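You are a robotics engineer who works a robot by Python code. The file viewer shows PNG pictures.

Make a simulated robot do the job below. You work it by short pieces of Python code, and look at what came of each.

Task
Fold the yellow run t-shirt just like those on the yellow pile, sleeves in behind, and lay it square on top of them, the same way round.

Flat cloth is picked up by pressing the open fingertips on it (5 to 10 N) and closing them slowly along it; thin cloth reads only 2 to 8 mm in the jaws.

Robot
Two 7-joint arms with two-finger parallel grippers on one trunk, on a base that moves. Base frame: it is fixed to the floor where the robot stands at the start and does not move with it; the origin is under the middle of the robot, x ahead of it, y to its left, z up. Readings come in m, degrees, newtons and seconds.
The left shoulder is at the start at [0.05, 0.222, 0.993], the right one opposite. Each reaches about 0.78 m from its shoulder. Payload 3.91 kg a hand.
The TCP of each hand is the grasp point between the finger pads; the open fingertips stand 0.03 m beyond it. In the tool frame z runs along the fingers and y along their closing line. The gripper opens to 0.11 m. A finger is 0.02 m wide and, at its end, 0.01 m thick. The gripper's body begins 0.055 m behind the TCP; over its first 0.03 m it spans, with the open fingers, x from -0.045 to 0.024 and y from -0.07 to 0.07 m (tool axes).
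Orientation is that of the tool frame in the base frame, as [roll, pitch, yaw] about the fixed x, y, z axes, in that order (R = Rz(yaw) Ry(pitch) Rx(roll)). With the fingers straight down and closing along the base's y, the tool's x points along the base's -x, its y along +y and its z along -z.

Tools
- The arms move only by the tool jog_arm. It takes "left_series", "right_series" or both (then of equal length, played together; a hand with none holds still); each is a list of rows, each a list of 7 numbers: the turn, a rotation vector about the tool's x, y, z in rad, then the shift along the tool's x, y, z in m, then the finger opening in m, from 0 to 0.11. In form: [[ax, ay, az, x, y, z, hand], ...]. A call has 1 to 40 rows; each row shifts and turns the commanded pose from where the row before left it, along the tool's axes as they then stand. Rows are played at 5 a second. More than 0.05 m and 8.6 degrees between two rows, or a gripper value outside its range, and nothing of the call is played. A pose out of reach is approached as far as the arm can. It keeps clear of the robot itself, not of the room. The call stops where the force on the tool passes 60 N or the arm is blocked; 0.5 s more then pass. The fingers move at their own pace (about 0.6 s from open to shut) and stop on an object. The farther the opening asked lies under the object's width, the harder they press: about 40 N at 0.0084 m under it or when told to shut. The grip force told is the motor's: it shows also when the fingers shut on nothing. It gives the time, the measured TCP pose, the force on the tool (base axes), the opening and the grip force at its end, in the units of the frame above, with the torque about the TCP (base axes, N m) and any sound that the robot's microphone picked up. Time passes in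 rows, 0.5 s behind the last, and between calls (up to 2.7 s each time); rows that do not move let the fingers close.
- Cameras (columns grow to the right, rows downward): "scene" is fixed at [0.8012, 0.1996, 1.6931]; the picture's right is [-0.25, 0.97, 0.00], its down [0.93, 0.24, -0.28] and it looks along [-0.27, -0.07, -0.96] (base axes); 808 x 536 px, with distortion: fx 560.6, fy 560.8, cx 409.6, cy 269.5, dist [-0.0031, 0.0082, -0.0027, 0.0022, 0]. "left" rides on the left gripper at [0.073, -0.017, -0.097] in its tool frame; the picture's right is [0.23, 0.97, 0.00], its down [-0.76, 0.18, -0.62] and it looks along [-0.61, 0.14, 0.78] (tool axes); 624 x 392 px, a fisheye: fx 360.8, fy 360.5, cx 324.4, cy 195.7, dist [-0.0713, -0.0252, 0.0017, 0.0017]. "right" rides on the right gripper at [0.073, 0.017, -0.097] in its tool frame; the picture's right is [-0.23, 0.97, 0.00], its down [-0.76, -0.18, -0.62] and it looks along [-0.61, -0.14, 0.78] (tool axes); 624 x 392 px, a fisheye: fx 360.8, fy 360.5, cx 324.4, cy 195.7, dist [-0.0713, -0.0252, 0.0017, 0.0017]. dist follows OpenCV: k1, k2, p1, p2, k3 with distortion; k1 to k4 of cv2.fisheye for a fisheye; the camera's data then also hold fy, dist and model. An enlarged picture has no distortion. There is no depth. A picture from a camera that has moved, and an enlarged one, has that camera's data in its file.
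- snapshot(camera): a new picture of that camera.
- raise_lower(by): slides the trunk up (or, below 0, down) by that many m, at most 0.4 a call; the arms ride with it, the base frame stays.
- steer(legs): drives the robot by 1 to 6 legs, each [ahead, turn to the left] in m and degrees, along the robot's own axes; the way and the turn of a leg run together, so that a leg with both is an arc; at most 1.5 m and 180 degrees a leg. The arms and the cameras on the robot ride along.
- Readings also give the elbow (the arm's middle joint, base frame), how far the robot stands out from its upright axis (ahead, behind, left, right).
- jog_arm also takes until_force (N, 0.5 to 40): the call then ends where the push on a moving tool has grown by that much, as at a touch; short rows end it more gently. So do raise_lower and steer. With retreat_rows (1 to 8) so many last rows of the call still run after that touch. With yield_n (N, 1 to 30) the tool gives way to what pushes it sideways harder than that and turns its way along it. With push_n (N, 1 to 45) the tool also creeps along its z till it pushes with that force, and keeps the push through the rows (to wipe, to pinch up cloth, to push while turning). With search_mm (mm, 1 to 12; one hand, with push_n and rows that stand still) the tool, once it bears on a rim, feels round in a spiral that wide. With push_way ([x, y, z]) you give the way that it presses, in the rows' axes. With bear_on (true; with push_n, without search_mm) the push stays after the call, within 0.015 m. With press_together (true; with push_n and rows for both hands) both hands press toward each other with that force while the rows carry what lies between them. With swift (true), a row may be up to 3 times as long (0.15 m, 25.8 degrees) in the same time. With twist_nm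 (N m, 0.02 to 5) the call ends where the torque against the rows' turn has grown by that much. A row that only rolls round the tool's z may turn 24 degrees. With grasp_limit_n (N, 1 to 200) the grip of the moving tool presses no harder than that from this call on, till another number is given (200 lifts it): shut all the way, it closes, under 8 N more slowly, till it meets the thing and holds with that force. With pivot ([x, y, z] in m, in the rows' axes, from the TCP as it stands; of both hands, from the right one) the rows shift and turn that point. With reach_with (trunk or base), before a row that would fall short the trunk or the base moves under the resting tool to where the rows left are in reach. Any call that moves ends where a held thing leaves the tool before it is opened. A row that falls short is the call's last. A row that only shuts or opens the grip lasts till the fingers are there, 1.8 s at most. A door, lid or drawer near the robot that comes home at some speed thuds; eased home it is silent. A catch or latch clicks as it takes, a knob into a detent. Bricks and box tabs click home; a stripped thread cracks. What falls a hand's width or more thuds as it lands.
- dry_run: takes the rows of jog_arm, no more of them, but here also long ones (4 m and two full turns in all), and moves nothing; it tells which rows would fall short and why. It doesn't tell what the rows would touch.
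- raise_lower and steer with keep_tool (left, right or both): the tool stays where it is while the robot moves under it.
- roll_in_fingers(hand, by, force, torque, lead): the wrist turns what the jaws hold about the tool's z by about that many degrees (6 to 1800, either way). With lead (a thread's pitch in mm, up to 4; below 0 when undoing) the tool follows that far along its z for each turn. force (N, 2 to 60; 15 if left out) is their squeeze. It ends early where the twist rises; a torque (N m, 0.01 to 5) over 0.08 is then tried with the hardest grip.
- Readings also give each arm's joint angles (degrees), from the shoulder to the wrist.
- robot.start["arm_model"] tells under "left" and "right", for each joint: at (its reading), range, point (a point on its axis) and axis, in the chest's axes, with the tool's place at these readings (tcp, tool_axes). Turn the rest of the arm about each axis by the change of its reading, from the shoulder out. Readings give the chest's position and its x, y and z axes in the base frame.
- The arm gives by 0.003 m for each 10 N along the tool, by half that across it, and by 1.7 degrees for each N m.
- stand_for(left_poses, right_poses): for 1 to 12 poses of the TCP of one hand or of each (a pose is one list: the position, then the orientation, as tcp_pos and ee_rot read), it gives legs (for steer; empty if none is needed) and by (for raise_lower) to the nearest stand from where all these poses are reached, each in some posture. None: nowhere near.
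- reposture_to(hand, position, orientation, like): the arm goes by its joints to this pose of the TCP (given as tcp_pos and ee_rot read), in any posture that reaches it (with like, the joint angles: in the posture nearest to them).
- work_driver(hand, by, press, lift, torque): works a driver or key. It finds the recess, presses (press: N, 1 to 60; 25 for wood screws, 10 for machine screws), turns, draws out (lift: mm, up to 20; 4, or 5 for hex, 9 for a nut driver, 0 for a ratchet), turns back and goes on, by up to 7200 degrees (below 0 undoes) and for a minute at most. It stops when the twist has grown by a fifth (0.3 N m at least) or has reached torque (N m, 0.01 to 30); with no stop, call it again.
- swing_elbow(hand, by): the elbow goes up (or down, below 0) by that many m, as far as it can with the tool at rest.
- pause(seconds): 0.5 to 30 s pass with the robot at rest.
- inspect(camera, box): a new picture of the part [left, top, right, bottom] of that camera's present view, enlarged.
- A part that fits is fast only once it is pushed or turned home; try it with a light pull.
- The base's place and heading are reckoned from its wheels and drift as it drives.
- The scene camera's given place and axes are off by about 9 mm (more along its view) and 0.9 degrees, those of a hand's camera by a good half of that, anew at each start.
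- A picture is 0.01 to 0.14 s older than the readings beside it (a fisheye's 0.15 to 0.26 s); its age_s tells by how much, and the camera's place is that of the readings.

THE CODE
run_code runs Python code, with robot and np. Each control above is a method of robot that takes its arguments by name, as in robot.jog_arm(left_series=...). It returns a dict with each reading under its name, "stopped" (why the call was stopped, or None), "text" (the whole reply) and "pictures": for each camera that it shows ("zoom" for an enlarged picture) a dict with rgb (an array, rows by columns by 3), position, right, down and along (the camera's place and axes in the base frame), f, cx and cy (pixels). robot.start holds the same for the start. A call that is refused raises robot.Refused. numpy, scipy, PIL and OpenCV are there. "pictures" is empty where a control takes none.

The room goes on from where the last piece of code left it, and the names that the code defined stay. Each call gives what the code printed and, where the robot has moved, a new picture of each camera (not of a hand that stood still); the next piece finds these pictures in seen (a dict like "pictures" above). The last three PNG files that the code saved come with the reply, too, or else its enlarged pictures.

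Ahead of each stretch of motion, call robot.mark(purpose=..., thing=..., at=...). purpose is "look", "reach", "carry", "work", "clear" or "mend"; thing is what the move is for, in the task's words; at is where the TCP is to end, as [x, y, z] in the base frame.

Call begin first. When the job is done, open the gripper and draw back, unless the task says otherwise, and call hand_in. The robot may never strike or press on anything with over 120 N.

Request:
begin()

```text
The code runs in /workdir/runs/start0.
t: 0.0
left_tcp_pos: [0.4184, 0.3878, 1.0217]
left_ee_rot: [180.0, 0.0, -180.0]
left_force: [0.0, 0.0, 0.0]
left_moment: [0.0, 0.0, 0.0]
left_finger_gap: 0.11
left_grasp_force: 0.0
left_joint angles: [-22.3, 128.8, 32.3, 84.8, 125.2, -96.7, 15.4]
left_elbow: [0.14, 0.447, 1.167]
right_tcp_pos: [0.4602, 0.0006, 1.1024]
right_ee_rot: [179.9, 0.0, -180.0]
right_force: [0.0, 0.0, 0.0]
right_moment: [0.0, 0.0, 0.0]
right_finger_gap: 0.11
right_grasp_force: 0.0
right_joint angles: [138.6, -4.5, -120.8, 46.1, 146.4, -103.8, 43.7]
right_elbow: [0.253, -0.182, 1.208]
trunk travel left (down, up): [-0.235, 0.248]
robot x, y, heading: [0.0012, -0.0006, 0.0]
stands out: [0.51, 0.29, 0.52, 0.29]
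chest position: [0.0, -0.0, 0.9928]
chest axes: [[1.0, 0.0, 0.0], [0.0, 1.0, 0.0], [0.0, 0.0, 1.0]]
at 0 s; pictures: scene, right, left
```

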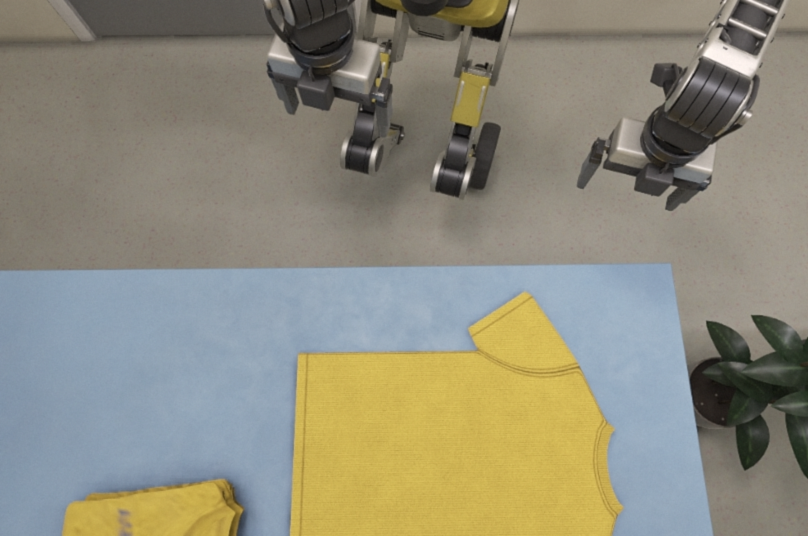

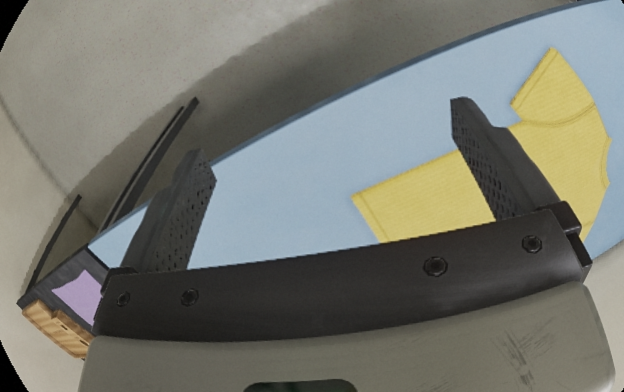

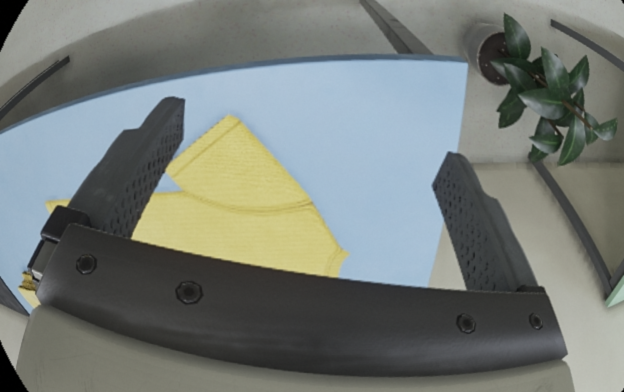

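```python
s=robot.start
print(s.keys())
for k,p in s['pictures'].items():
    print(k,{a:(b if a!='rgb' else b.shape) for a,b in p.items()})
print(s['arm_model'])
r=robot.inspect(camera='scene',box=[40,440,280,536])
print(r['text'])
print({a:(b if a!='rgb' else b.shape) for a,b in r['pictures']['zoom'].items()})
r=robot.inspect(camera='scene',box=[270,260,690,536])
```

```text
dict_keys(['stopped', 'text', 't', 'left_tcp_pos', 'left_ee_rot', 'left_force', 'left_moment', 'left_finger_gap', 'left_grasp_force', 'left_joint angles', 'left_elbow', 'right_tcp_pos', 'right_ee_rot', 'right_force', 'right_moment', 'right_finger_gap', 'right_grasp_force', 'right_joint angles', 'right_elbow', 'trunk travel left (down, up)', 'robot x, y, heading', 'stands out', 'chest position', 'chest axes', 'pictures', 'arm_model'])
scene {'position': array([0.8012, 0.1996, 1.6931]), 'right': array([-0.2538,  0.9673,  0.    ]), 'down': array([ 0.9285,  0.2436, -0.2803]), 'along': array([-0.2712, -0.0712, -0.9599]), 'f': 560.6, 'cx': 409.6, 'cy': 269.5, 'fy': 560.8, 'dist': array([-0.0031,  0.0082, -0.0027,  0.0022,  0.    ]), 'model': 'radial', 'age_s': 0.034, 'rgb': (536, 808, 3)}
right {'position': array([0.3868, 0.0177, 1.2   ]), 'right': array([2.257e-01, 9.742e-01, 8.000e-04]), 'down': array([ 0.7615, -0.1769,  0.6237]), 'along': array([ 0.6076, -0.1402, -0.7817]), 'f': 360.8, 'cx': 324.4, 'cy': 195.7, 'fy': 360.5, 'dist': array([-0.0713, -0.0252,  0.0017,  0.0017]), 'model': 'fisheye', 'age_s': 0.186, 'rgb': (392, 624, 3)}
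left {'position': array([0.3454, 0.3713, 1.1193]), 'right': array([-2.284e-01,  9.735e-01, -5.000e-04]), 'down': array([0.7615, 0.1791, 0.6229]), 'along': array([ 0.6065,  0.1419, -0.7823]), 'f': 360.8, 'cx': 324.4, 'cy': 195.7, 'fy': 360.5, 'dist': array([-0.0713, -0.0252,  0.0017,  0.0017]), 'model': 'fisheye', 'age_s': 0.215, 'rgb': (392, 624, 3)}
{'left': {'at': [-22.29, 128.82, 32.26, 84.8, 125.19, -96.71, 15.36], 'range': [[-66.0, 170.0], [-23.0, 147.0], [-147.0, 147.0], [2.0, 144.0], [-164.0, 164.0], [-115.0, 115.0], [-172.0, 172.0]], 'point': [[0.05, 0.1578, 0.0], [0.05, 0.2222, 0.0], [0.0712, 0.2918, 0.0518], [0.1396, 0.4474, 0.1739], [0.2309, 0.4393, 0.1961], [0.4184, 0.3879, 0.2189], [0.4184, 0.3879, 0.1639]], 'axis': [[0.0, -1.0, 0.0], [0.9253, 0.0, -0.3792], [-0.2377, -0.7791, -0.5801], [0.244, 0.5301, -0.812], [-0.9579, 0.2626, -0.1164], [-0.2644, -0.9644, 0.0006], [0.0005, 0.0004, 1.0]], 'slides': [False, False, False, False, False, False, False], 'tcp': [0.4183, 0.3878, 0.0289], 'tool_axes': [[-1.0, -0.0005, 0.0005], [-0.0005, 1.0, -0.0004], [-0.0005, -0.0004, -1.0]]}, 'right': {'at': [138.58, -4.47, -120.8, 46.07, 146.36, -103.75, 43.65], 'range': [[-66.0, 170.0], [-23.0, 147.0], [-147.0, 147.0], [2.0, 144.0], [-164.0, 164.0], [-115.0, 115.0], [-172.0, 172.0]], 'point': [[0.05, -0.1578, 0.0], [0.05, -0.2222, 0.0], [0.1089, -0.2153, 0.0668], [0.2531, -0.1819, 0.2147], [0.3226, -0.1309, 0.2529], [0.4601, 0.0005, 0.2996], [0.4601, 0.0005, 0.2446]], 'axis': [[0.0, -1.0, 0.0], [0.7499, 0.0, -0.6615], [0.6595, 0.0779, 0.7476], [-0.6705, 0.5105, 0.5383], [0.7022, 0.6708, 0.2386], [0.6908, -0.7231, -0.0003], [0.0004, 0.0009, -1.0]], 'slides': [False, False, False, False, False, False, False], 'tcp': [0.4602, 0.0007, 0.1096], 'tool_axes': [[-1.0, -0.0007, -0.0004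], [-0.0007, 1.0, 0.0009], [0.0004, 0.0009, -1.0]]}}
3.34 times; it has an f, cx and cy of its own
{'position': array([0.8012, 0.1996, 1.6931]), 'right': array([-0.2538,  0.9673,  0.    ]), 'down': array([ 0.9285,  0.2436, -0.2803]), 'along': array([-0.2712, -0.0712, -0.9599]), 'f': 1873.5, 'cx': 1242.8, 'cy': -381.1, 'age_s': 0.034, 'rgb': (539, 808, 3)}
at 0 s; pictures: 002_zoom.png, 003_zoom.png
```

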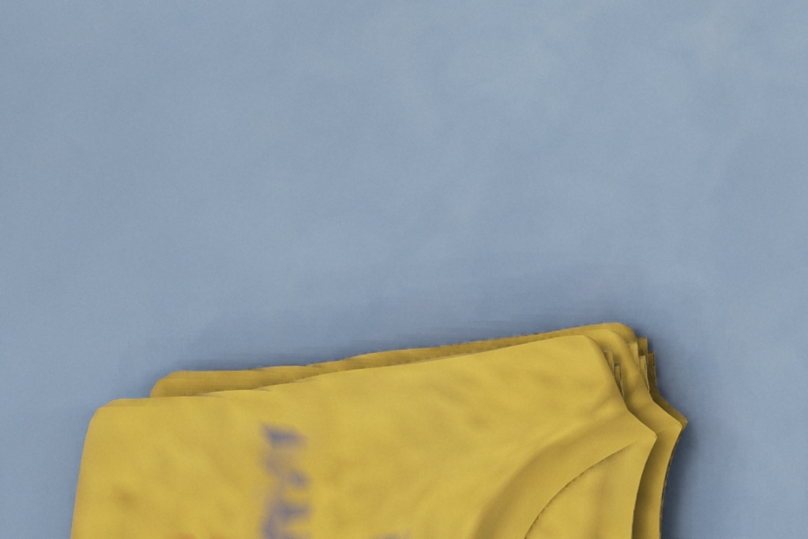

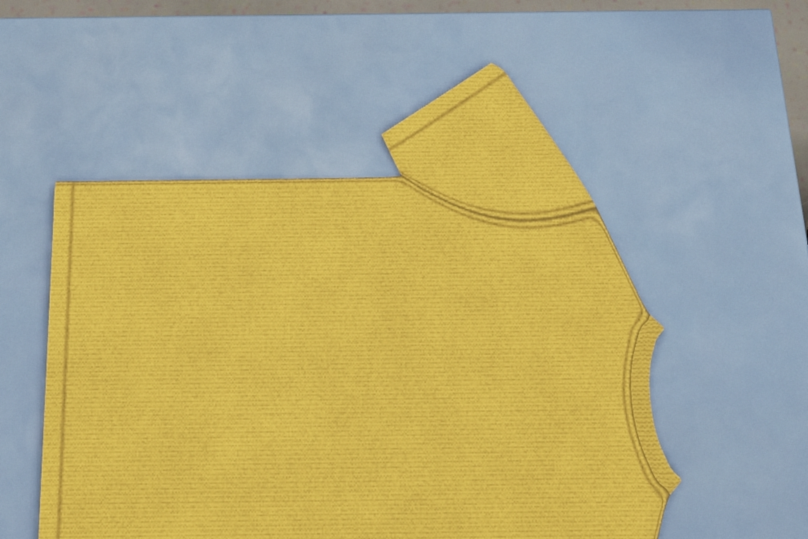

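```python
import cv2, os
from PIL import Image
from scipy.spatial.transform import Rotation as Rot
np.set_printoptions(precision=4,suppress=True)
def Kof(p): return np.array([[p['f'],0,p['cx']],[0,p.get('fy',p['f']),p['cy']],[0,0,1.]])
def Rof(p):
    M=np.array([p['right'],p['down'],p['along']]).T
    U,_,V=np.linalg.svd(M); return U@V
def rays(p,uv):
    uv=np.array(uv,float).reshape(-1,1,2); K=Kof(p)
    if 'dist' not in p: n=cv2.undistortPoints(uv,K,None)
    elif p['model']=='fisheye': n=cv2.fisheye.undistortPoints(uv,K,np.array(p['dist'],float))
    else: n=cv2.undistortPoints(uv,K,np.array(p['dist'],float))
    n=n.reshape(-1,2); d=np.c_[n,np.ones(len(n))]@Rof(p).T
    return d/np.linalg.norm(d,axis=1)[:,None]
def onz(p,uv,z):
    d=rays(p,uv); t=(z-p['position'][2])/d[:,2]
    return p['position']+d*t[:,None]
def proj(p,P):
    P=np.array(P,float).reshape(-1,3); c=(P-p['position'])@Rof(p); K=Kof(p)
    if 'dist' not in p: 
        return c[:,:2]/c[:,2:]*[K[0,0],K[1,1]]+[K[0,2],K[1,2]]
    if p['model']=='fisheye':
        r=np.hypot(c[:,0],c[:,1])+1e-12; th=np.arctan2(r,c[:,2]); k=p['dist']
        td=th*(1+k[0]*th**2+k[1]*th**4+k[2]*th**6+k[3]*th**8)
        return c[:,:2]/r[:,None]*td[:,None]*[K[0,0],K[1,1]]+[K[0,2],K[1,2]]
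    x=c[:,0]/c[:,2]; y=c[:,1]/c[:,2]; k1,k2,p1,p2,k3=p['dist']; r2=x*x+y*y; g=1+k1*r2+k2*r2**2+k3*r2**3
    xd=x*g+2*p1*x*y+p2*(r2+2*x*x); yd=y*g+p1*(r2+2*y*y)+2*p2*x*y
    return np.c_[xd*K[0,0]+K[0,2],yd*K[1,1]+K[1,2]]
def tri(obs):
    A=np.zeros((3,3));b=np.zeros(3)
    for p,uv in obs:
        d=rays(p,uv)[0]; M=np.eye(3)-np.outer(d,d); A+=M; b+=M@p['position']
    X=np.linalg.solve(A,b)
    return X,[float(np.round(np.linalg.norm(proj(p,X)[0]-uv),1)) for p,uv in obs]
P0=robot.start['pictures']
S,L,R_=P0['scene'],P0['left'],P0['right']
print('sleeve tip',tri([(S,(527,292)),(L,(232,114)),(R_,(553,47))]))
print('sleeve low',tri([(S,(468,329)),(L,(166,169)),(R_,(511,103))]))
print('hem corner',tri([(S,(298,353)),(L,(47,203)),(R_,(352,195))]))
print('table corner',tri([(S,(671,264)),(L,(467,62))]))
print('collar',tri([(S,(615,429)),(L,(348,255)),(R_,(611,141))]))
for k in ['left','right']:
    Image.fromarray(P0[k]['rgb']).resize((1248,784),Image.LANCZOS).save(f'{k}_big.png')
print(os.listdir('.'))
```

```text
sleeve tip (array([0.5278, 0.321 , 0.7752]), [7.3, 9.1, 1.4])
sleeve low (array([0.6142, 0.2406, 0.7772]), [6.5, 6.2, 2.4])
hem corner (array([ 0.7243, -0.0138,  0.7823]), [4.0, 2.3, 3.5])
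table corner (array([0.4093, 0.5634, 0.743 ]), [5.7, 7.7])
collar (array([0.7151, 0.501 , 0.7706]), [7.2, 5.5, 1.2])
['now.json', '.link', '.new', 'left_big.png', '.mark', '.shown', 'printed.txt', 'pics', 'right_big.png']
at 0 s; pictures: left_big.png, right_big.png
```

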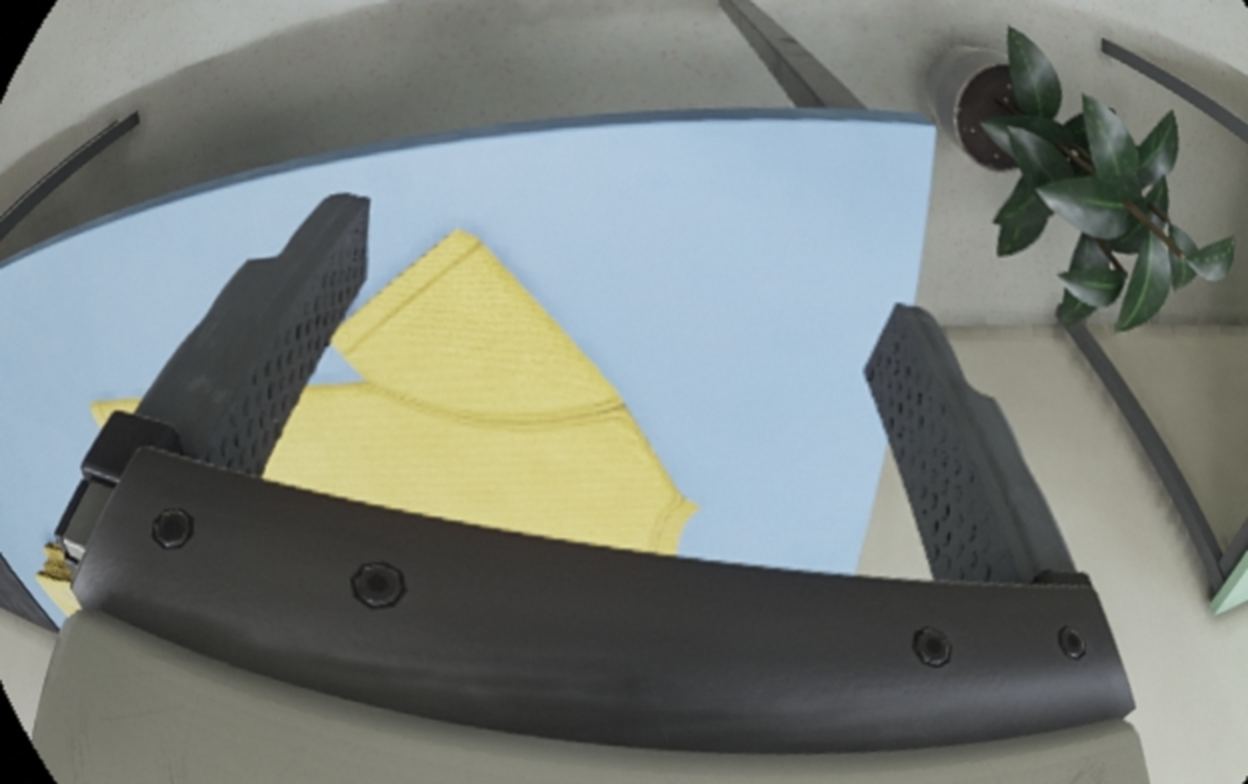

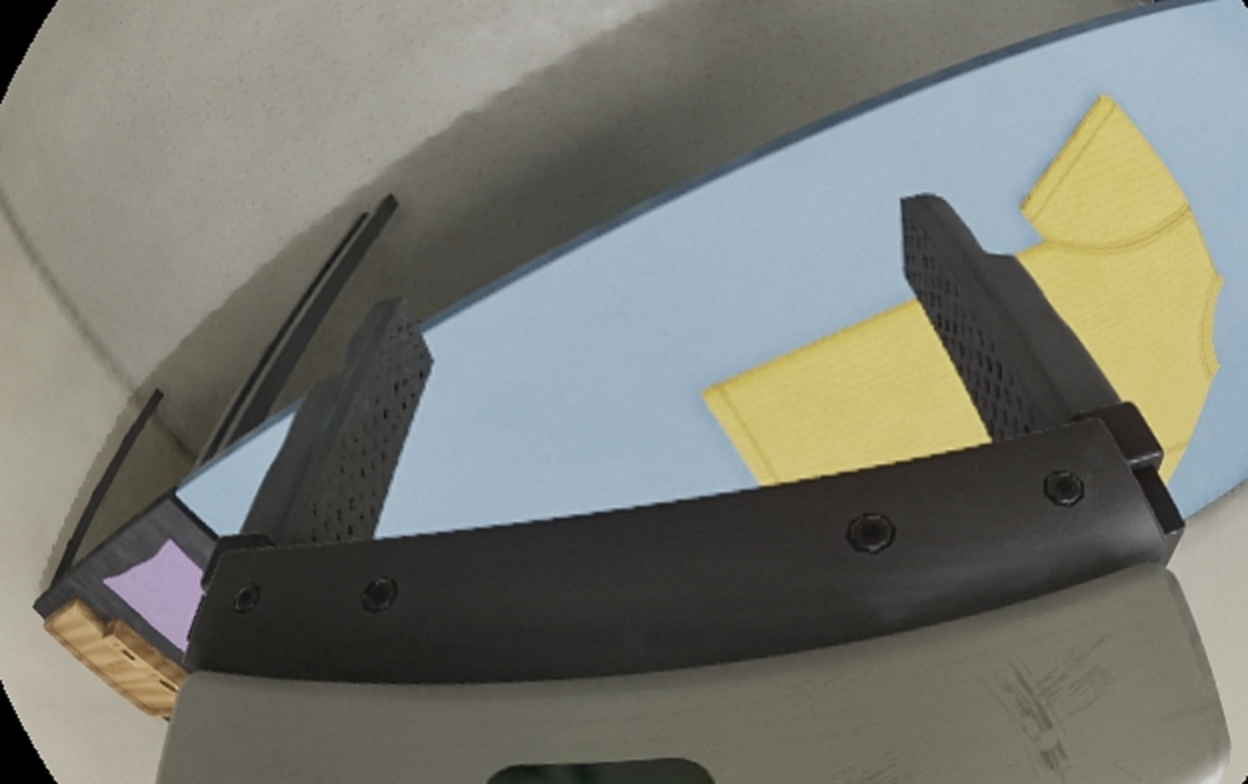

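```python
Z=0.77
E=onz(S,[(0,270),(335,267),(671,264),(711,535)],Z); print(E)
d=E[2]-E[0]; print('edge angle',np.degrees(np.arctan2(d[1],d[0])))
pts={'hem':(298,353),'hem2':(290,535),'pit':(477,351),'slow':(468,329),'stip':(527,292),'sh':(580,367),'n1':(615,429),'n2':(623,510),'sh2':(613,535)}
a=np.arctan2(d[1],d[0])-np.pi/2
ex=np.array([np.cos(a),np.sin(a),0]); ey=np.array([-np.sin(a),np.cos(a),0])
print('edge dist',E@ex,E@ey)
for k,v in pts.items():
    P=onz(S,[v],Z)[0]; print(k,P,round(P@ex,3),round(P@ey,3))
for k,v in {'p1':(66,502),'p2':(218,482),'p3':(236,511),'p4':(62,535)}.items():
    P=onz(S,[v],Z+0.04)[0]; print(k,P,round(P@ex,3),round(P@ey,3))
print(robot.start['text'])
```

```text
[[ 0.7217 -0.5502  0.77  ]
 [ 0.5687  0.006   0.77  ]
 [ 0.4177  0.5625  0.77  ]
 [ 0.8294  0.6753  0.77  ]]
edge angle 105.27760282735937
edge dist [0.5512 0.5502 0.5512 0.9781] [-0.721  -0.1441  0.4325  0.4329]
hem [ 0.7258 -0.0103  0.77  ] 0.697 -0.201
hem2 [0.9914 0.062  0.77  ] 0.973 -0.201
pit [0.6475 0.2739 0.77  ] 0.697 0.094
slow [0.6156 0.2513 0.77  ] 0.66 0.08
stip [0.5285 0.3336 0.77  ] 0.598 0.183
sh [0.6305 0.4421 0.77  ] 0.725 0.26
n1 [0.713  0.5123 0.77  ] 0.823 0.306
n2 [0.8282 0.5425 0.77  ] 0.942 0.305
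sh2 [0.8669 0.5332 0.77  ] 0.977 0.286
p1 [ 1.0253 -0.2644  0.81  ] 0.919 -0.525
p2 [ 0.9418 -0.0577  0.81  ] 0.893 -0.304
p3 [ 0.9727 -0.0184  0.81  ] 0.933 -0.274
p4 [ 1.0678 -0.2514  0.81  ] 0.964 -0.524
t: 0.0
left_tcp_pos: [0.4184, 0.3878, 1.0217]
left_ee_rot: [180.0, 0.0, -180.0]
left_force: [0.0, 0.0, 0.0]
left_moment: [0.0, 0.0, 0.0]
left_finger_gap: 0.11
left_grasp_force: 0.0
left_joint angles: [-22.3, 128.8, 32.3, 84.8, 125.2, -96.7, 15.4]
left_elbow: [0.14, 0.447, 1.167]
right_tcp_pos: [0.4602, 0.0006, 1.1024]
right_ee_rot: [179.9, 0.0, -180.0]
right_force: [0.0, 0.0, 0.0]
right_moment: [0.0, 0.0, 0.0]
right_finger_gap: 0.11
right_grasp_force: 0.0
right_joint angles: [138.6, -4.5, -120.8, 46.1, 146.4, -103.8, 43.7]
right_elbow: [0.253, -0.182, 1.208]
trunk travel left (down, up): [-0.235, 0.248]
robot x, y, heading: [0.0012, -0.0006, 0.0]
stands out: [0.51, 0.29, 0.52, 0.29]
chest position: [0.0, -0.0, 0.9928]
chest axes: [[1.0, 0.0, 0.0], [0.0, 1.0, 0.0], [0.0, 0.0, 1.0]]
at 0 s; pictures: none, as the robot has not moved
```

```python
TA=a
def T2B(X,Y,z=0): return ex*X+ey*Y+np.array([0,0,z])
def B2T(P): P=np.array(P); return np.stack([P@ex,P@ey,P[...,2]],-1)
def ortho(p,z,X0,X1,Y0,Y1,res=0.002,grid=0.1):
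    # picture: up = +X (away from robot), left = +Y
    Xs=np.arange(X1,X0,-res); Ys=np.arange(Y1,Y0,-res)
    XX,YY=np.meshgrid(Xs,Ys,indexing='ij')
    P=XX[...,None]*ex+YY[...,None]*ey+np.array([0,0,z])
    uv=proj(p,P.reshape(-1,3)).reshape(*XX.shape,2).astype(np.float32)
    c=(P-p['position'])@np.array(p['along'])/np.linalg.norm(P-p['position'],axis=-1)
    uv[c<0.2]=-10
    im=cv2.remap(p['rgb'],uv[...,0],uv[...,1],cv2.INTER_CUBIC).copy()
    if grid:
        ov=im.copy()
        for X in np.arange(np.ceil(X0/grid)*grid,X1,grid):
            r=int(round((X1-X)/res)); cv2.line(ov,(0,r),(im.shape[1],r),(255,0,0),1)
        for Y in np.arange(np.ceil(Y0/grid)*grid,Y1,grid):
            r=int(round((Y1-Y)/res)); cv2.line(ov,(r,0),(r,im.shape[0]),(255,0,0),1)
        im=cv2.addWeighted(im,0.75,ov,0.25,0)
        for X in np.arange(np.ceil(X0/grid)*grid,X1,grid):
            r=int(round((X1-X)/res)); cv2.putText(im,f'{X:.2f}',(2,r-2),0,0.4,(255,0,0),1)
        for Y in np.arange(np.ceil(Y0/grid)*grid,Y1,grid):
            r=int(round((Y1-Y)/res)); cv2.putText(im,f'{Y:.2f}',(r+2,12),0,0.4,(255,0,0),1)
    return im
def save(n,im): Image.fromarray(im).save(n)
save('o1.png',np.vstack([ortho(R_,Z,0.3,1.8,-2,1.2,0.003,0.2),ortho(L,Z,0.3,1.8,-2,1.2,0.003,0.2)]))
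save('o2.png',np.hstack([ortho(L,0,-1,3,-2,2.5,0.007,0.5),ortho(R_,0,-1,3,-2,2.5,0.007,0.5)]))
r=robot.inspect(camera='scene',box=[300,0,560,210]); save('o3.png',r['pictures']['zoom']['rgb'])
```

```text
at 0 s; pictures: o1.png, o2.png, o3.png
```

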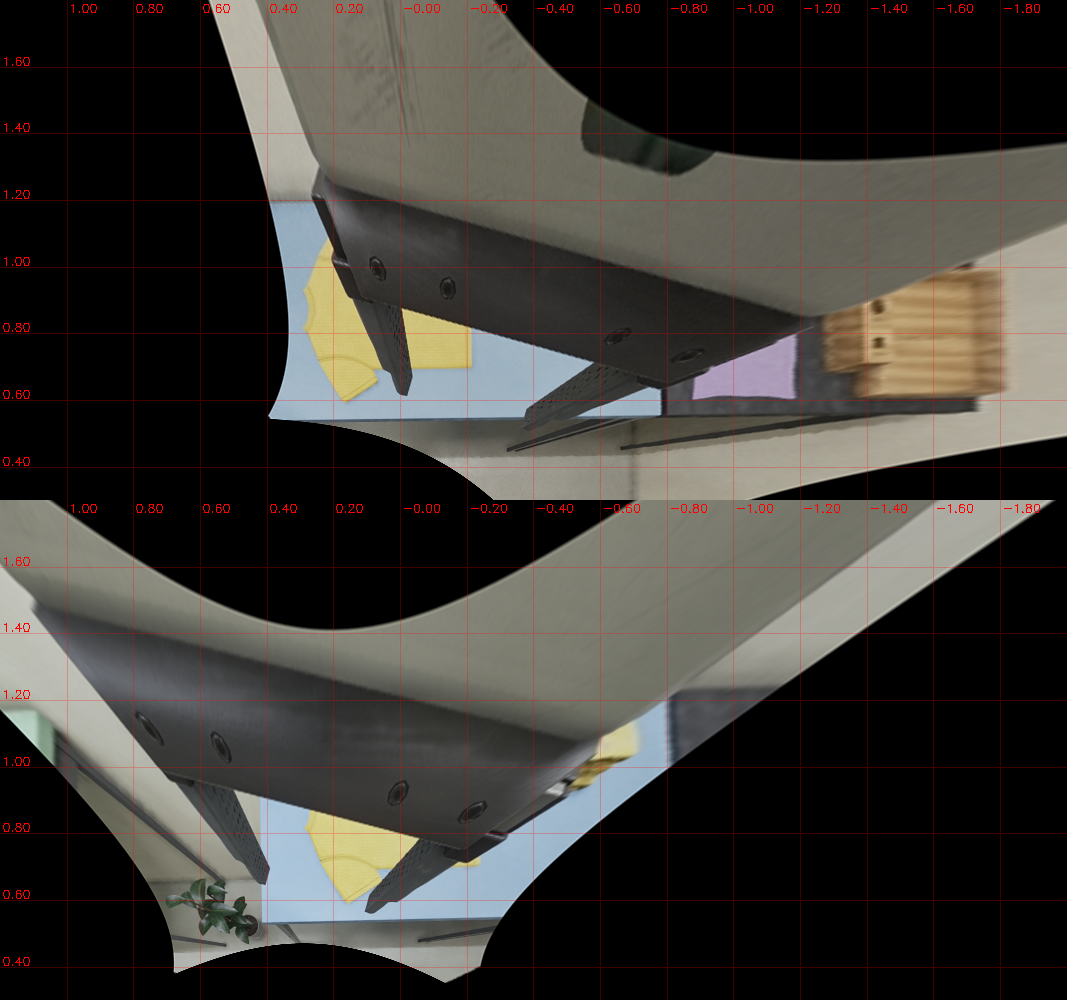

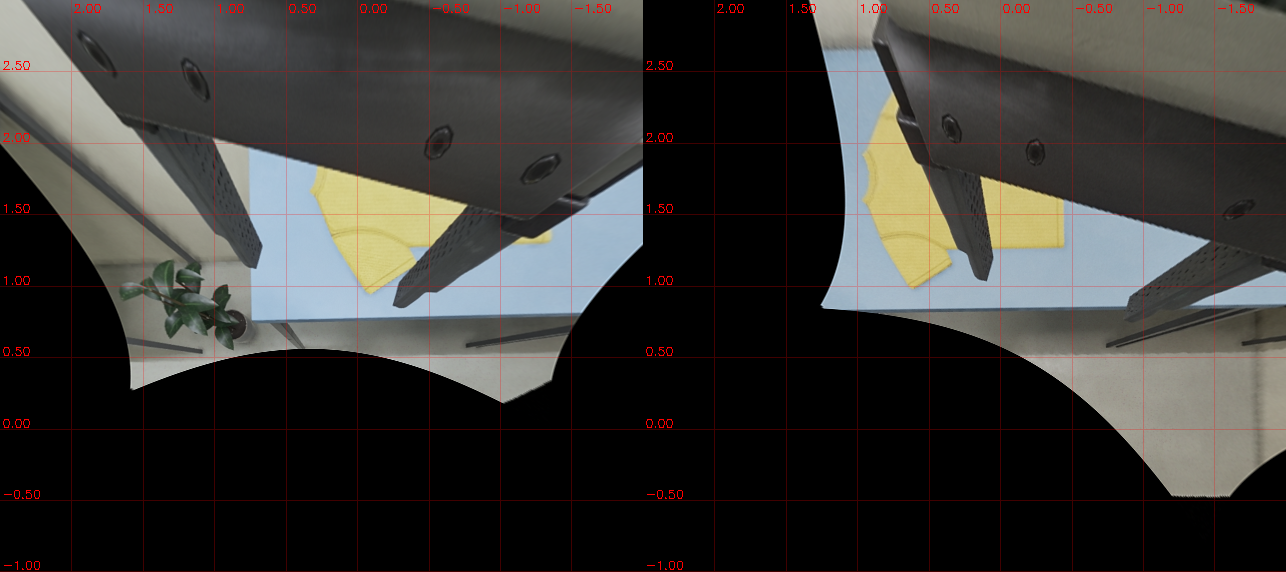

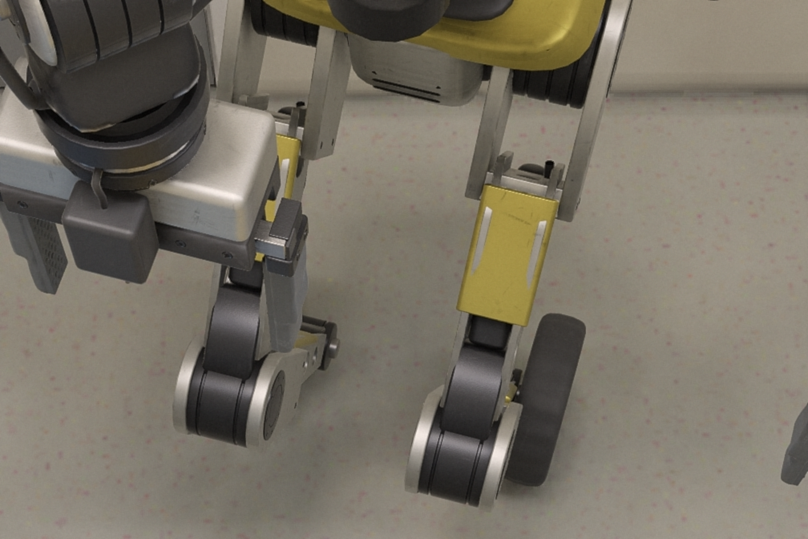

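```python
import time
from scipy.optimize import least_squares
AM=robot.start['arm_model']
def fk(h,q):
    m=AM[h]; Rm=np.eye(3); t=np.zeros(3); pts=[]
    for i in range(7):
        p=np.array(m['point'][i]); pts.append(Rm@p+t)
        ax=np.array(m['axis'][i]); ax=ax/np.linalg.norm(ax)
        Ri=Rot.from_rotvec(ax*np.radians(q[i]-m['at'][i])).as_matrix()
        t=t+Rm@(p-Ri@p); Rm=Rm@Ri
    return Rm@np.array(m['tcp'])+t, Rm@np.array(m['tool_axes']).T, pts
print(fk('left',AM['left']['at'])[:2])
# symmetric parts of the robot in the scene picture
def sym(uvL,uvR):
    best=None
    for z in np.arange(0.0,1.2,0.005):
        A=onz(S,[uvL,uvR],z); e=abs(A[0,1]+A[1,1])
        if best is None or e<best[0]: best=(e,z,A)
    return best
print('knees',sym((449,196),(356,173)))
print('hip links',sym((475,58),(385,42)))
for z in (0.6,0.7,0.8,0.9): print(z,onz(S,[(480,23),(432,12),(435,32)],z).round(3).tolist())
help(robot.stand_for); help(robot.jog_arm)
```

```text
(array([0.4183, 0.3878, 0.0289]), array([[-1.    , -0.0005, -0.0005],
       [-0.0005,  1.    , -0.0004],
       [ 0.0005, -0.0004, -1.    ]]))
knees (np.float64(0.00036803875062457747), np.float64(0.18), array([[ 0.1284,  0.1419,  0.18  ],
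       [ 0.1266, -0.1416,  0.18  ]]))
hip links (np.float64(0.00014821253641869592), np.float64(0.405), array([[-0.178 ,  0.1235,  0.405 ],
       [-0.1659, -0.1237,  0.405 ]]))
0.6 [[-0.125, 0.125, 0.6], [-0.127, 0.01, 0.6], [-0.075, 0.03, 0.6]]
0.7 [[-0.04, 0.132, 0.7], [-0.042, 0.027, 0.7], [0.005, 0.045, 0.7]]
0.8 [[0.044, 0.139, 0.8], [0.043, 0.044, 0.8], [0.085, 0.061, 0.8]]
0.9 [[0.129, 0.145, 0.9], [0.128, 0.062, 0.9], [0.166, 0.076, 0.9]]
Help on function call in module __main__:

call(**given)

Help on function call in module __main__:

call(**given)
at 0 s; pictures: none, as the robot has not moved
```

```python
def show(r,keys=('t','left_tcp_pos','left_ee_rot','left_force','left_finger_gap','left_grasp_force','right_tcp_pos','right_ee_rot','right_force','right_finger_gap','right_grasp_force','robot x, y, heading','stopped')):
    for k in keys:
        if k in r: print(k,r[k])
robot.mark(purpose='reach',thing='yellow run t-shirt',at=T2B(0.66,-0.2,1.10).tolist())
r=robot.steer(legs=[[0,-29.7],[0.283,0],[0,45.0]])
print(r['text']); st=r
```

```text
t: 5.6
left_tcp_pos: [0.5499, 0.3416, 1.0217]
left_ee_rot: [-180.0, 0.0, -165.0]
left_force: [-0.3, 0.6, 0.4]
left_moment: [-0.1, 0.05, 0.01]
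left_finger_gap: 0.11
left_grasp_force: 0.1
left_joint angles: [-22.4, 128.9, 32.3, 84.7, 125.2, -96.7, 15.3]
left_elbow: [0.265, 0.327, 1.167]
right_tcp_pos: [0.69, -0.0213, 1.1023]
right_ee_rot: [180.0, 0.0, -165.0]
right_force: [0.1, 1.2, 0.1]
right_moment: [-0.31, 0.14, -0.07]
right_finger_gap: 0.11
right_grasp_force: 0.1
right_joint angles: [138.5, -4.5, -120.6, 46.0, 146.2, -103.8, 43.7]
right_elbow: [0.537, -0.251, 1.207]
trunk travel left (down, up): [-0.235, 0.248]
robot x, y, heading: [0.2466, -0.1407, 14.9]
stands out: [0.51, 0.29, 0.52, 0.29]
chest position: [0.2457, -0.1413, 0.9928]
chest axes: [[0.9659, 0.259, -0.0002], [-0.259, 0.9659, 0.0003], [0.0002, -0.0002, 1.0]]
at 6 s; pictures: scene, right, left
```

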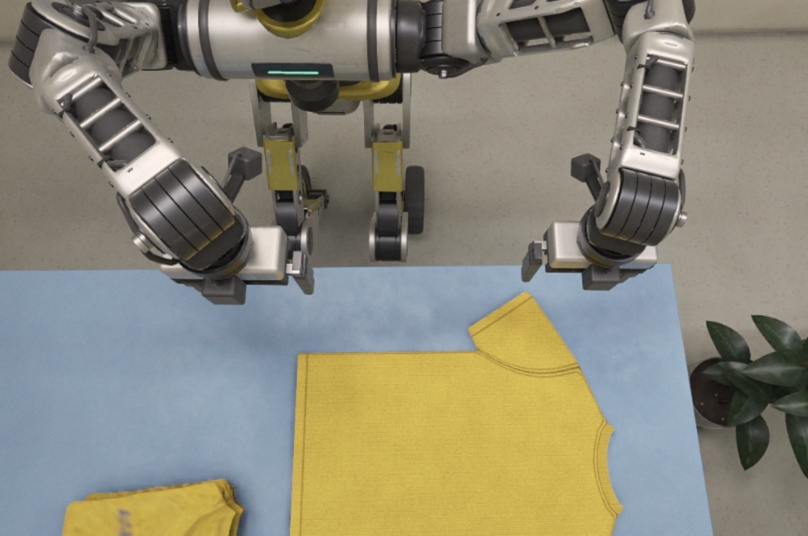

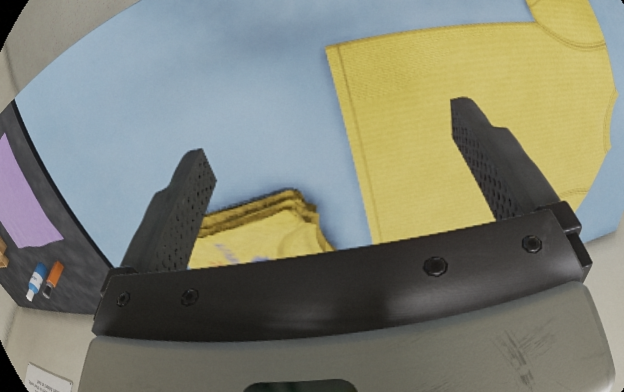

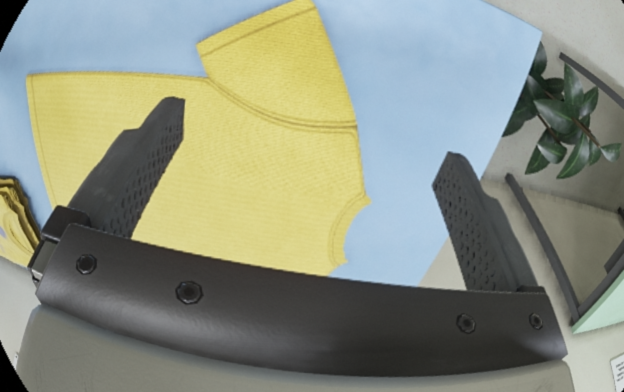

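```python
from scipy.spatial.transform import Slerp
RT=Rot.from_rotvec([0,0,TA])   # table axes -> base axes
def ori(psi,tx=0,ty=0):
    # tool +x (camera side) points to psi (deg, table frame), fingers down, then lean so fingers point tx deg to +X, ty deg to +Y
    p=np.radians(psi); x=np.array([np.cos(p),np.sin(p),0]); z=np.array([0,0,-1.]); y=np.cross(z,x)
    return RT*Rot.from_rotvec(np.radians([ty,-tx,0]))*Rot.from_matrix(np.c_[x,y,z])
def cur(h):
    return np.array(st[h+'_tcp_pos'],float),Rot.from_euler('xyz',st[h+'_ee_rot'],degrees=True)
GAP={'left':0.11,'right':0.11}
def rows_of(h,poses,start=None):
    p,Rr=start or cur(h); out=[]
    for (P,Q,g) in poses:
        out.append([*(Rr.inv()*Q).as_rotvec(),*Rr.inv().apply(P-p),g]); p,Rr=P,Q
    return [[float(v) for v in r] for r in out]
def ease(n,a=0.25):
    t=np.linspace(0,1,201); v=np.minimum(1,np.minimum(t,1-t)/a+0.25); s=np.r_[0,np.cumsum((v[1:]+v[:-1])/2)]; s/=s[-1]
    return np.interp(np.linspace(0,1,n+1)[1:],t,s)
from scipy.interpolate import PchipInterpolator
def path(h,wps,n,ts=None):
    # wps: (base pos, Rot, gap); smooth through them in n rows
    p,Rr=cur(h); Ps=np.array([p]+[w[0] for w in wps]); Qs=Rot.concatenate([Rr]+[w[1] for w in wps]); G=[GAP[h]]+[w[2] for w in wps]
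    if ts is None:
        d=np.linalg.norm(np.diff(Ps,axis=0),axis=1)+0.1*(Qs[:-1].inv()*Qs[1:]).magnitude()+1e-5; ts=np.r_[0,np.cumsum(d)]/d.sum()
    else: ts=np.r_[0,ts]
    s=np.clip(ease(n),0,1); f=PchipInterpolator(ts,Ps); sl=Slerp(ts,Qs)
    return [(f(u),sl(min(u,ts[-1])),float(np.interp(u,ts,G))) for u in s]
def state():
    for h in ('left','right'):
        p,Q=cur(h); M=(RT.inv()*Q).as_matrix()
        print(h,'T',B2T(p),'z',M[:,2].round(2),'psi',round(np.degrees(np.arctan2(M[1,0],M[0,0])),1),'F',RT.inv().apply(st[h+'_force']).round(1),'gap',st[h+'_finger_gap'],'grip',st[h+'_grasp_force'],'q',st[h+'_joint angles'],'elbow',B2T(st[h+'_elbow']).round(2))
    print('t',st['t'],'chest',B2T(st['chest position']),'head',round(st['robot x, y, heading'][2]-np.degrees(TA),1),'stopped',st['stopped'])
def args(Lp,Rp):
    k={}
    if Lp is not None: k['left_series']=rows_of('left',Lp)
    if Rp is not None: k['right_series']=rows_of('right',Rp)
    return k
def dry(Lp=None,Rp=None):
    k=args(Lp,Rp)
    for n_,v in k.items():
        v=np.array(v); print(n_,len(v),'max step',np.linalg.norm(v[:,3:6],axis=1).max().round(4),np.degrees(np.linalg.norm(v[:,:3],axis=1).max()).round(1))
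    print(robot.dry_run(**k)['text'])
def go(Lp=None,Rp=None,**kw):
    global st
    st=robot.jog_arm(**args(Lp,Rp),**kw)
    if Lp is not None: GAP['left']=Lp[-1][2]
    if Rp is not None: GAP['right']=Rp[-1][2]
    state()
    extra=[l for l in st['text'].split('\n') if not any(l.startswith(x) for x in ('t:','left_','right_','trunk travel','robot x','stands out','chest'))]
    print(extra)
    return st
P1=dict(seen)
Lp=path('left',[(T2B(0.635,0.135,0.93),ori(121),0.05)],12)
Rp=path('right',[(T2B(0.76,-0.37,1.05),ori(180,15),0.11)],12)
dry(Lp,Rp)
robot.mark(purpose='look',thing='yellow pile',at=T2B(0.76,-0.37,1.05).tolist())
go(Lp,Rp);
```

```text
left_series 12 max step 0.0102 5.7
right_series 12 max step 0.0196 1.5
every row is in reach
left T [0.6348 0.1352 0.9298] z [ 0. -0. -1.] psi 121.0 F [-0.1  0.7  0.5] gap 0.049 grip 0.0 q [-35.4, 126.0, 39.3, 96.4, 118.4, -85.0, -31.3] elbow [0.37 0.25 1.14]
right T [ 0.7602 -0.3694  1.0498] z [ 0.26 -0.   -0.97] psi -180.0 F [-1.8  0.6 -1.9] gap 0.11 grip 0.1 q [133.1, 19.8, -122.1, 61.5, 123.2, -85.3, 32.5] elbow [ 0.46 -0.51  1.18]
t 8.5 chest [ 0.1996 -0.2008  0.9928] head -0.4 stopped None
["left joints allow a turn about the tool's z of: [140.0, -220.0]", "right joints allow a turn about the tool's z of: [150.0, -210.0]"]
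at 9 s; pictures: scene, right, left
```

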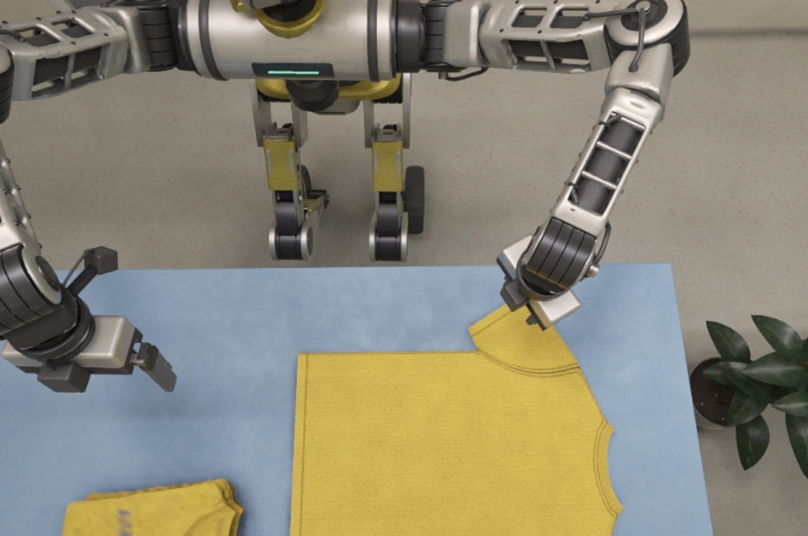

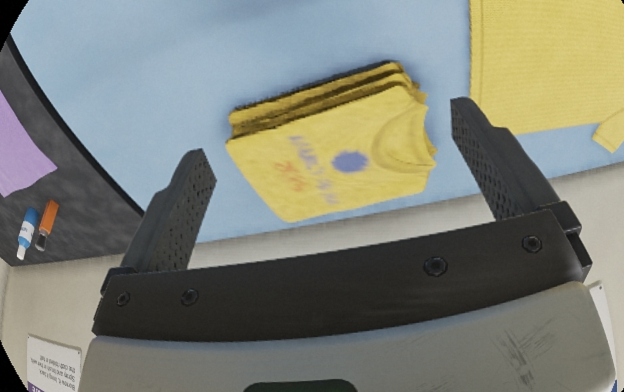

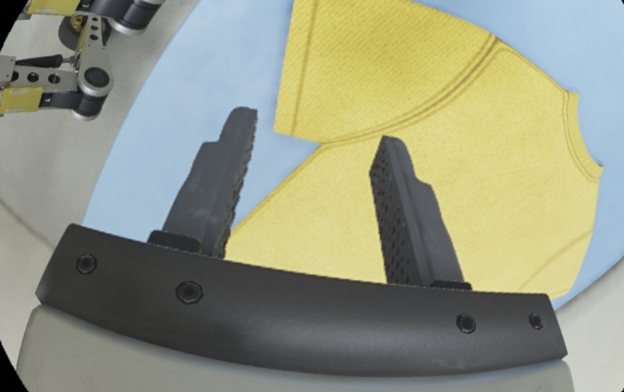

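```python
P2=dict(seen)
r=robot.inspect(camera='right',box=[205,45,455,235]); ZP=r['pictures']['zoom']; save('pile.png',ZP['rgb'])
r=robot.inspect(camera='scene',box=[50,460,260,536]); ZS=r['pictures']['zoom']; save('pile_s.png',ZS['rgb'])
save('pile_o.png',np.hstack([ortho(ZP,0.815,0.82,1.2,-0.6,-0.2,0.0007,0.05),ortho(ZS,0.815,0.82,1.2,-0.6,-0.2,0.0007,0.05)]))
```

```text
at 9 s; pictures: pile.png, pile_s.png, pile_o.png
```

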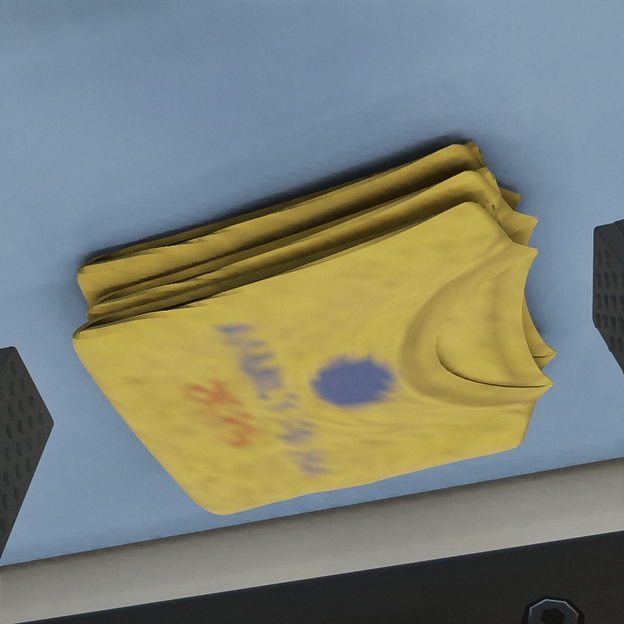

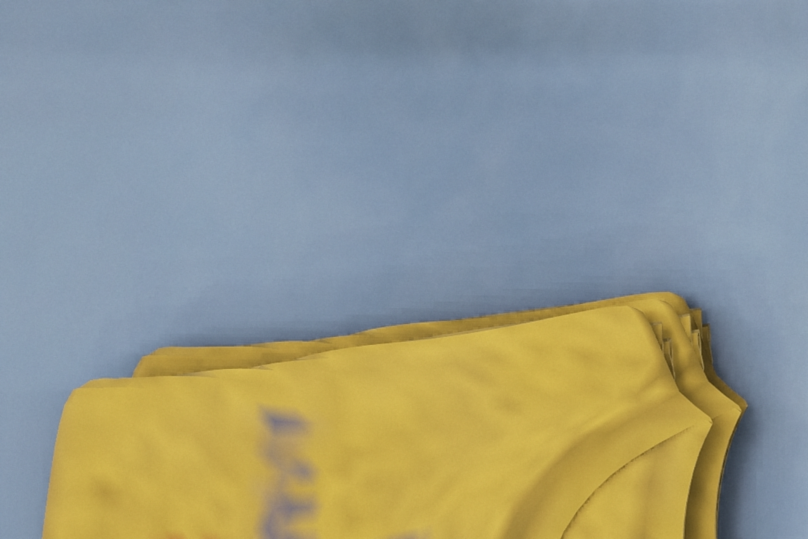

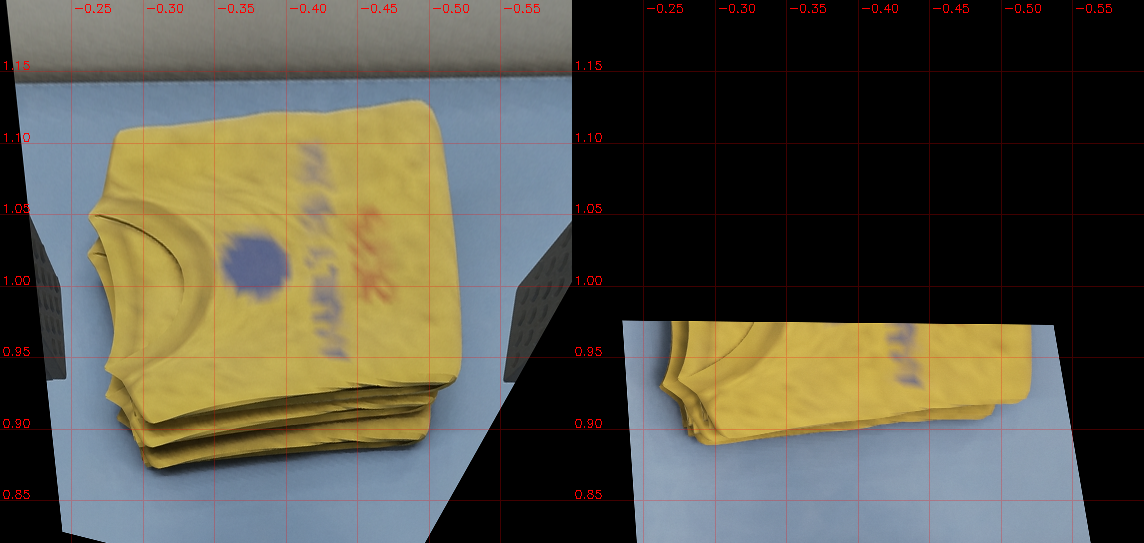

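```python
def yel(im):
    f=im.astype(np.float32); return np.clip(((f[...,0]+f[...,1])/2-f[...,2])/(f.sum(-1)/3+10)*2.0+0.3,0,1)
feat={'hem':(0.697,-0.201),'pit':(0.697,0.094),'slow':(0.66,0.08),'stip':(0.598,0.183),'n1':(0.823,0.306),'n2':(0.942,0.305)}
views={'R0':('right',0,P0['right']),'L0':('left',0,P0['left']),'R1':('right',1,P1['right']),'L1':('left',1,P1['left']),'R2':('right',1,P2['right']),'L2':('left',1,P2['left'])}
res=0.0005; obs=[]; tiles=[]
for k,(X,Y) in feat.items():
    t=ortho(S,Z,X-0.018,X+0.018,Y-0.018,Y+0.018,res,0); row=[cv2.resize(t,(150,150))]
    obs.append((k,'S',proj(S,T2B(X,Y,Z))[0]))
    for vn,(h,b,p) in views.items():
        im=ortho(p,Z,X-0.045,X+0.045,Y-0.045,Y+0.045,res,0)
        m=cv2.matchTemplate(yel(im),yel(t),cv2.TM_CCOEFF_NORMED); _,sc,_,loc=cv2.minMaxLoc(m)
        Xm=X+0.045-loc[1]*res-0.018; Ym=Y+0.045-loc[0]*res-0.018
        c=im[loc[1]:loc[1]+t.shape[0],loc[0]:loc[0]+t.shape[1]]
        ok=sc>0.93 and c.sum(-1).min()>250
        print(k,vn,round(sc,3),round(Xm,4),round(Ym,4),ok)
        if ok: obs.append((k,vn,proj(p,T2B(Xm,Ym,Z))[0]))
        row.append(cv2.resize(c,(150,150))//(1 if ok else 2))
    tiles.append(np.hstack(row))
save('m.png',np.vstack(tiles))
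```

```text
hem R0 0.997 0.6975 -0.2125 True
hem L0 1.0 0.6765 -0.2215 True
hem R1 1.0 0.6735 -0.204 True
hem L1 0.843 0.698 -0.228 False
hem R2 0.0 0.724 -0.174 False
hem L2 0.297 0.7055 -0.179 False
pit R0 0.998 0.6945 0.082 True
pit L0 0.996 0.696 0.072 True
pit R1 0.999 0.6925 0.0855 True
pit L1 0.998 0.6925 0.0735 True
pit R2 0.0 0.724 0.121 False
pit L2 0.994 0.688 0.0795 True
slow R0 0.997 0.6575 0.068 True
slow L0 0.968 0.6575 0.056 False
slow R1 0.896 0.664 0.075 False
slow L1 0.995 0.655 0.058 True
slow R2 0.0 0.687 0.107 False
slow L2 0.988 0.65 0.0635 False
stip R0 0.998 0.5955 0.17 True
stip L0 0.998 0.5935 0.1605 True
stip R1 0.045 0.625 0.1985 False
stip L1 0.945 0.5905 0.163 False
stip R2 0.0 0.625 0.21 False
stip L2 0.937 0.592 0.1575 False
n1 R0 0.981 0.818 0.294 True
n1 L0 0.995 0.8175 0.289 True
n1 R1 0.982 0.8175 0.298 False
n1 L1 0.998 0.816 0.2905 True
n1 R2 0.0 0.85 0.333 False
n1 L2 0.997 0.8135 0.3 True
n2 R0 0.968 0.934 0.292 True
n2 L0 0.578 0.919 0.286 False
n2 R1 0.974 0.933 0.296 True
n2 L1 0.99 0.9355 0.2895 True
n2 R2 0.0 0.969 0.332 False
n2 L2 0.991 0.9335 0.299 True
at 9 s; pictures: m.png
```

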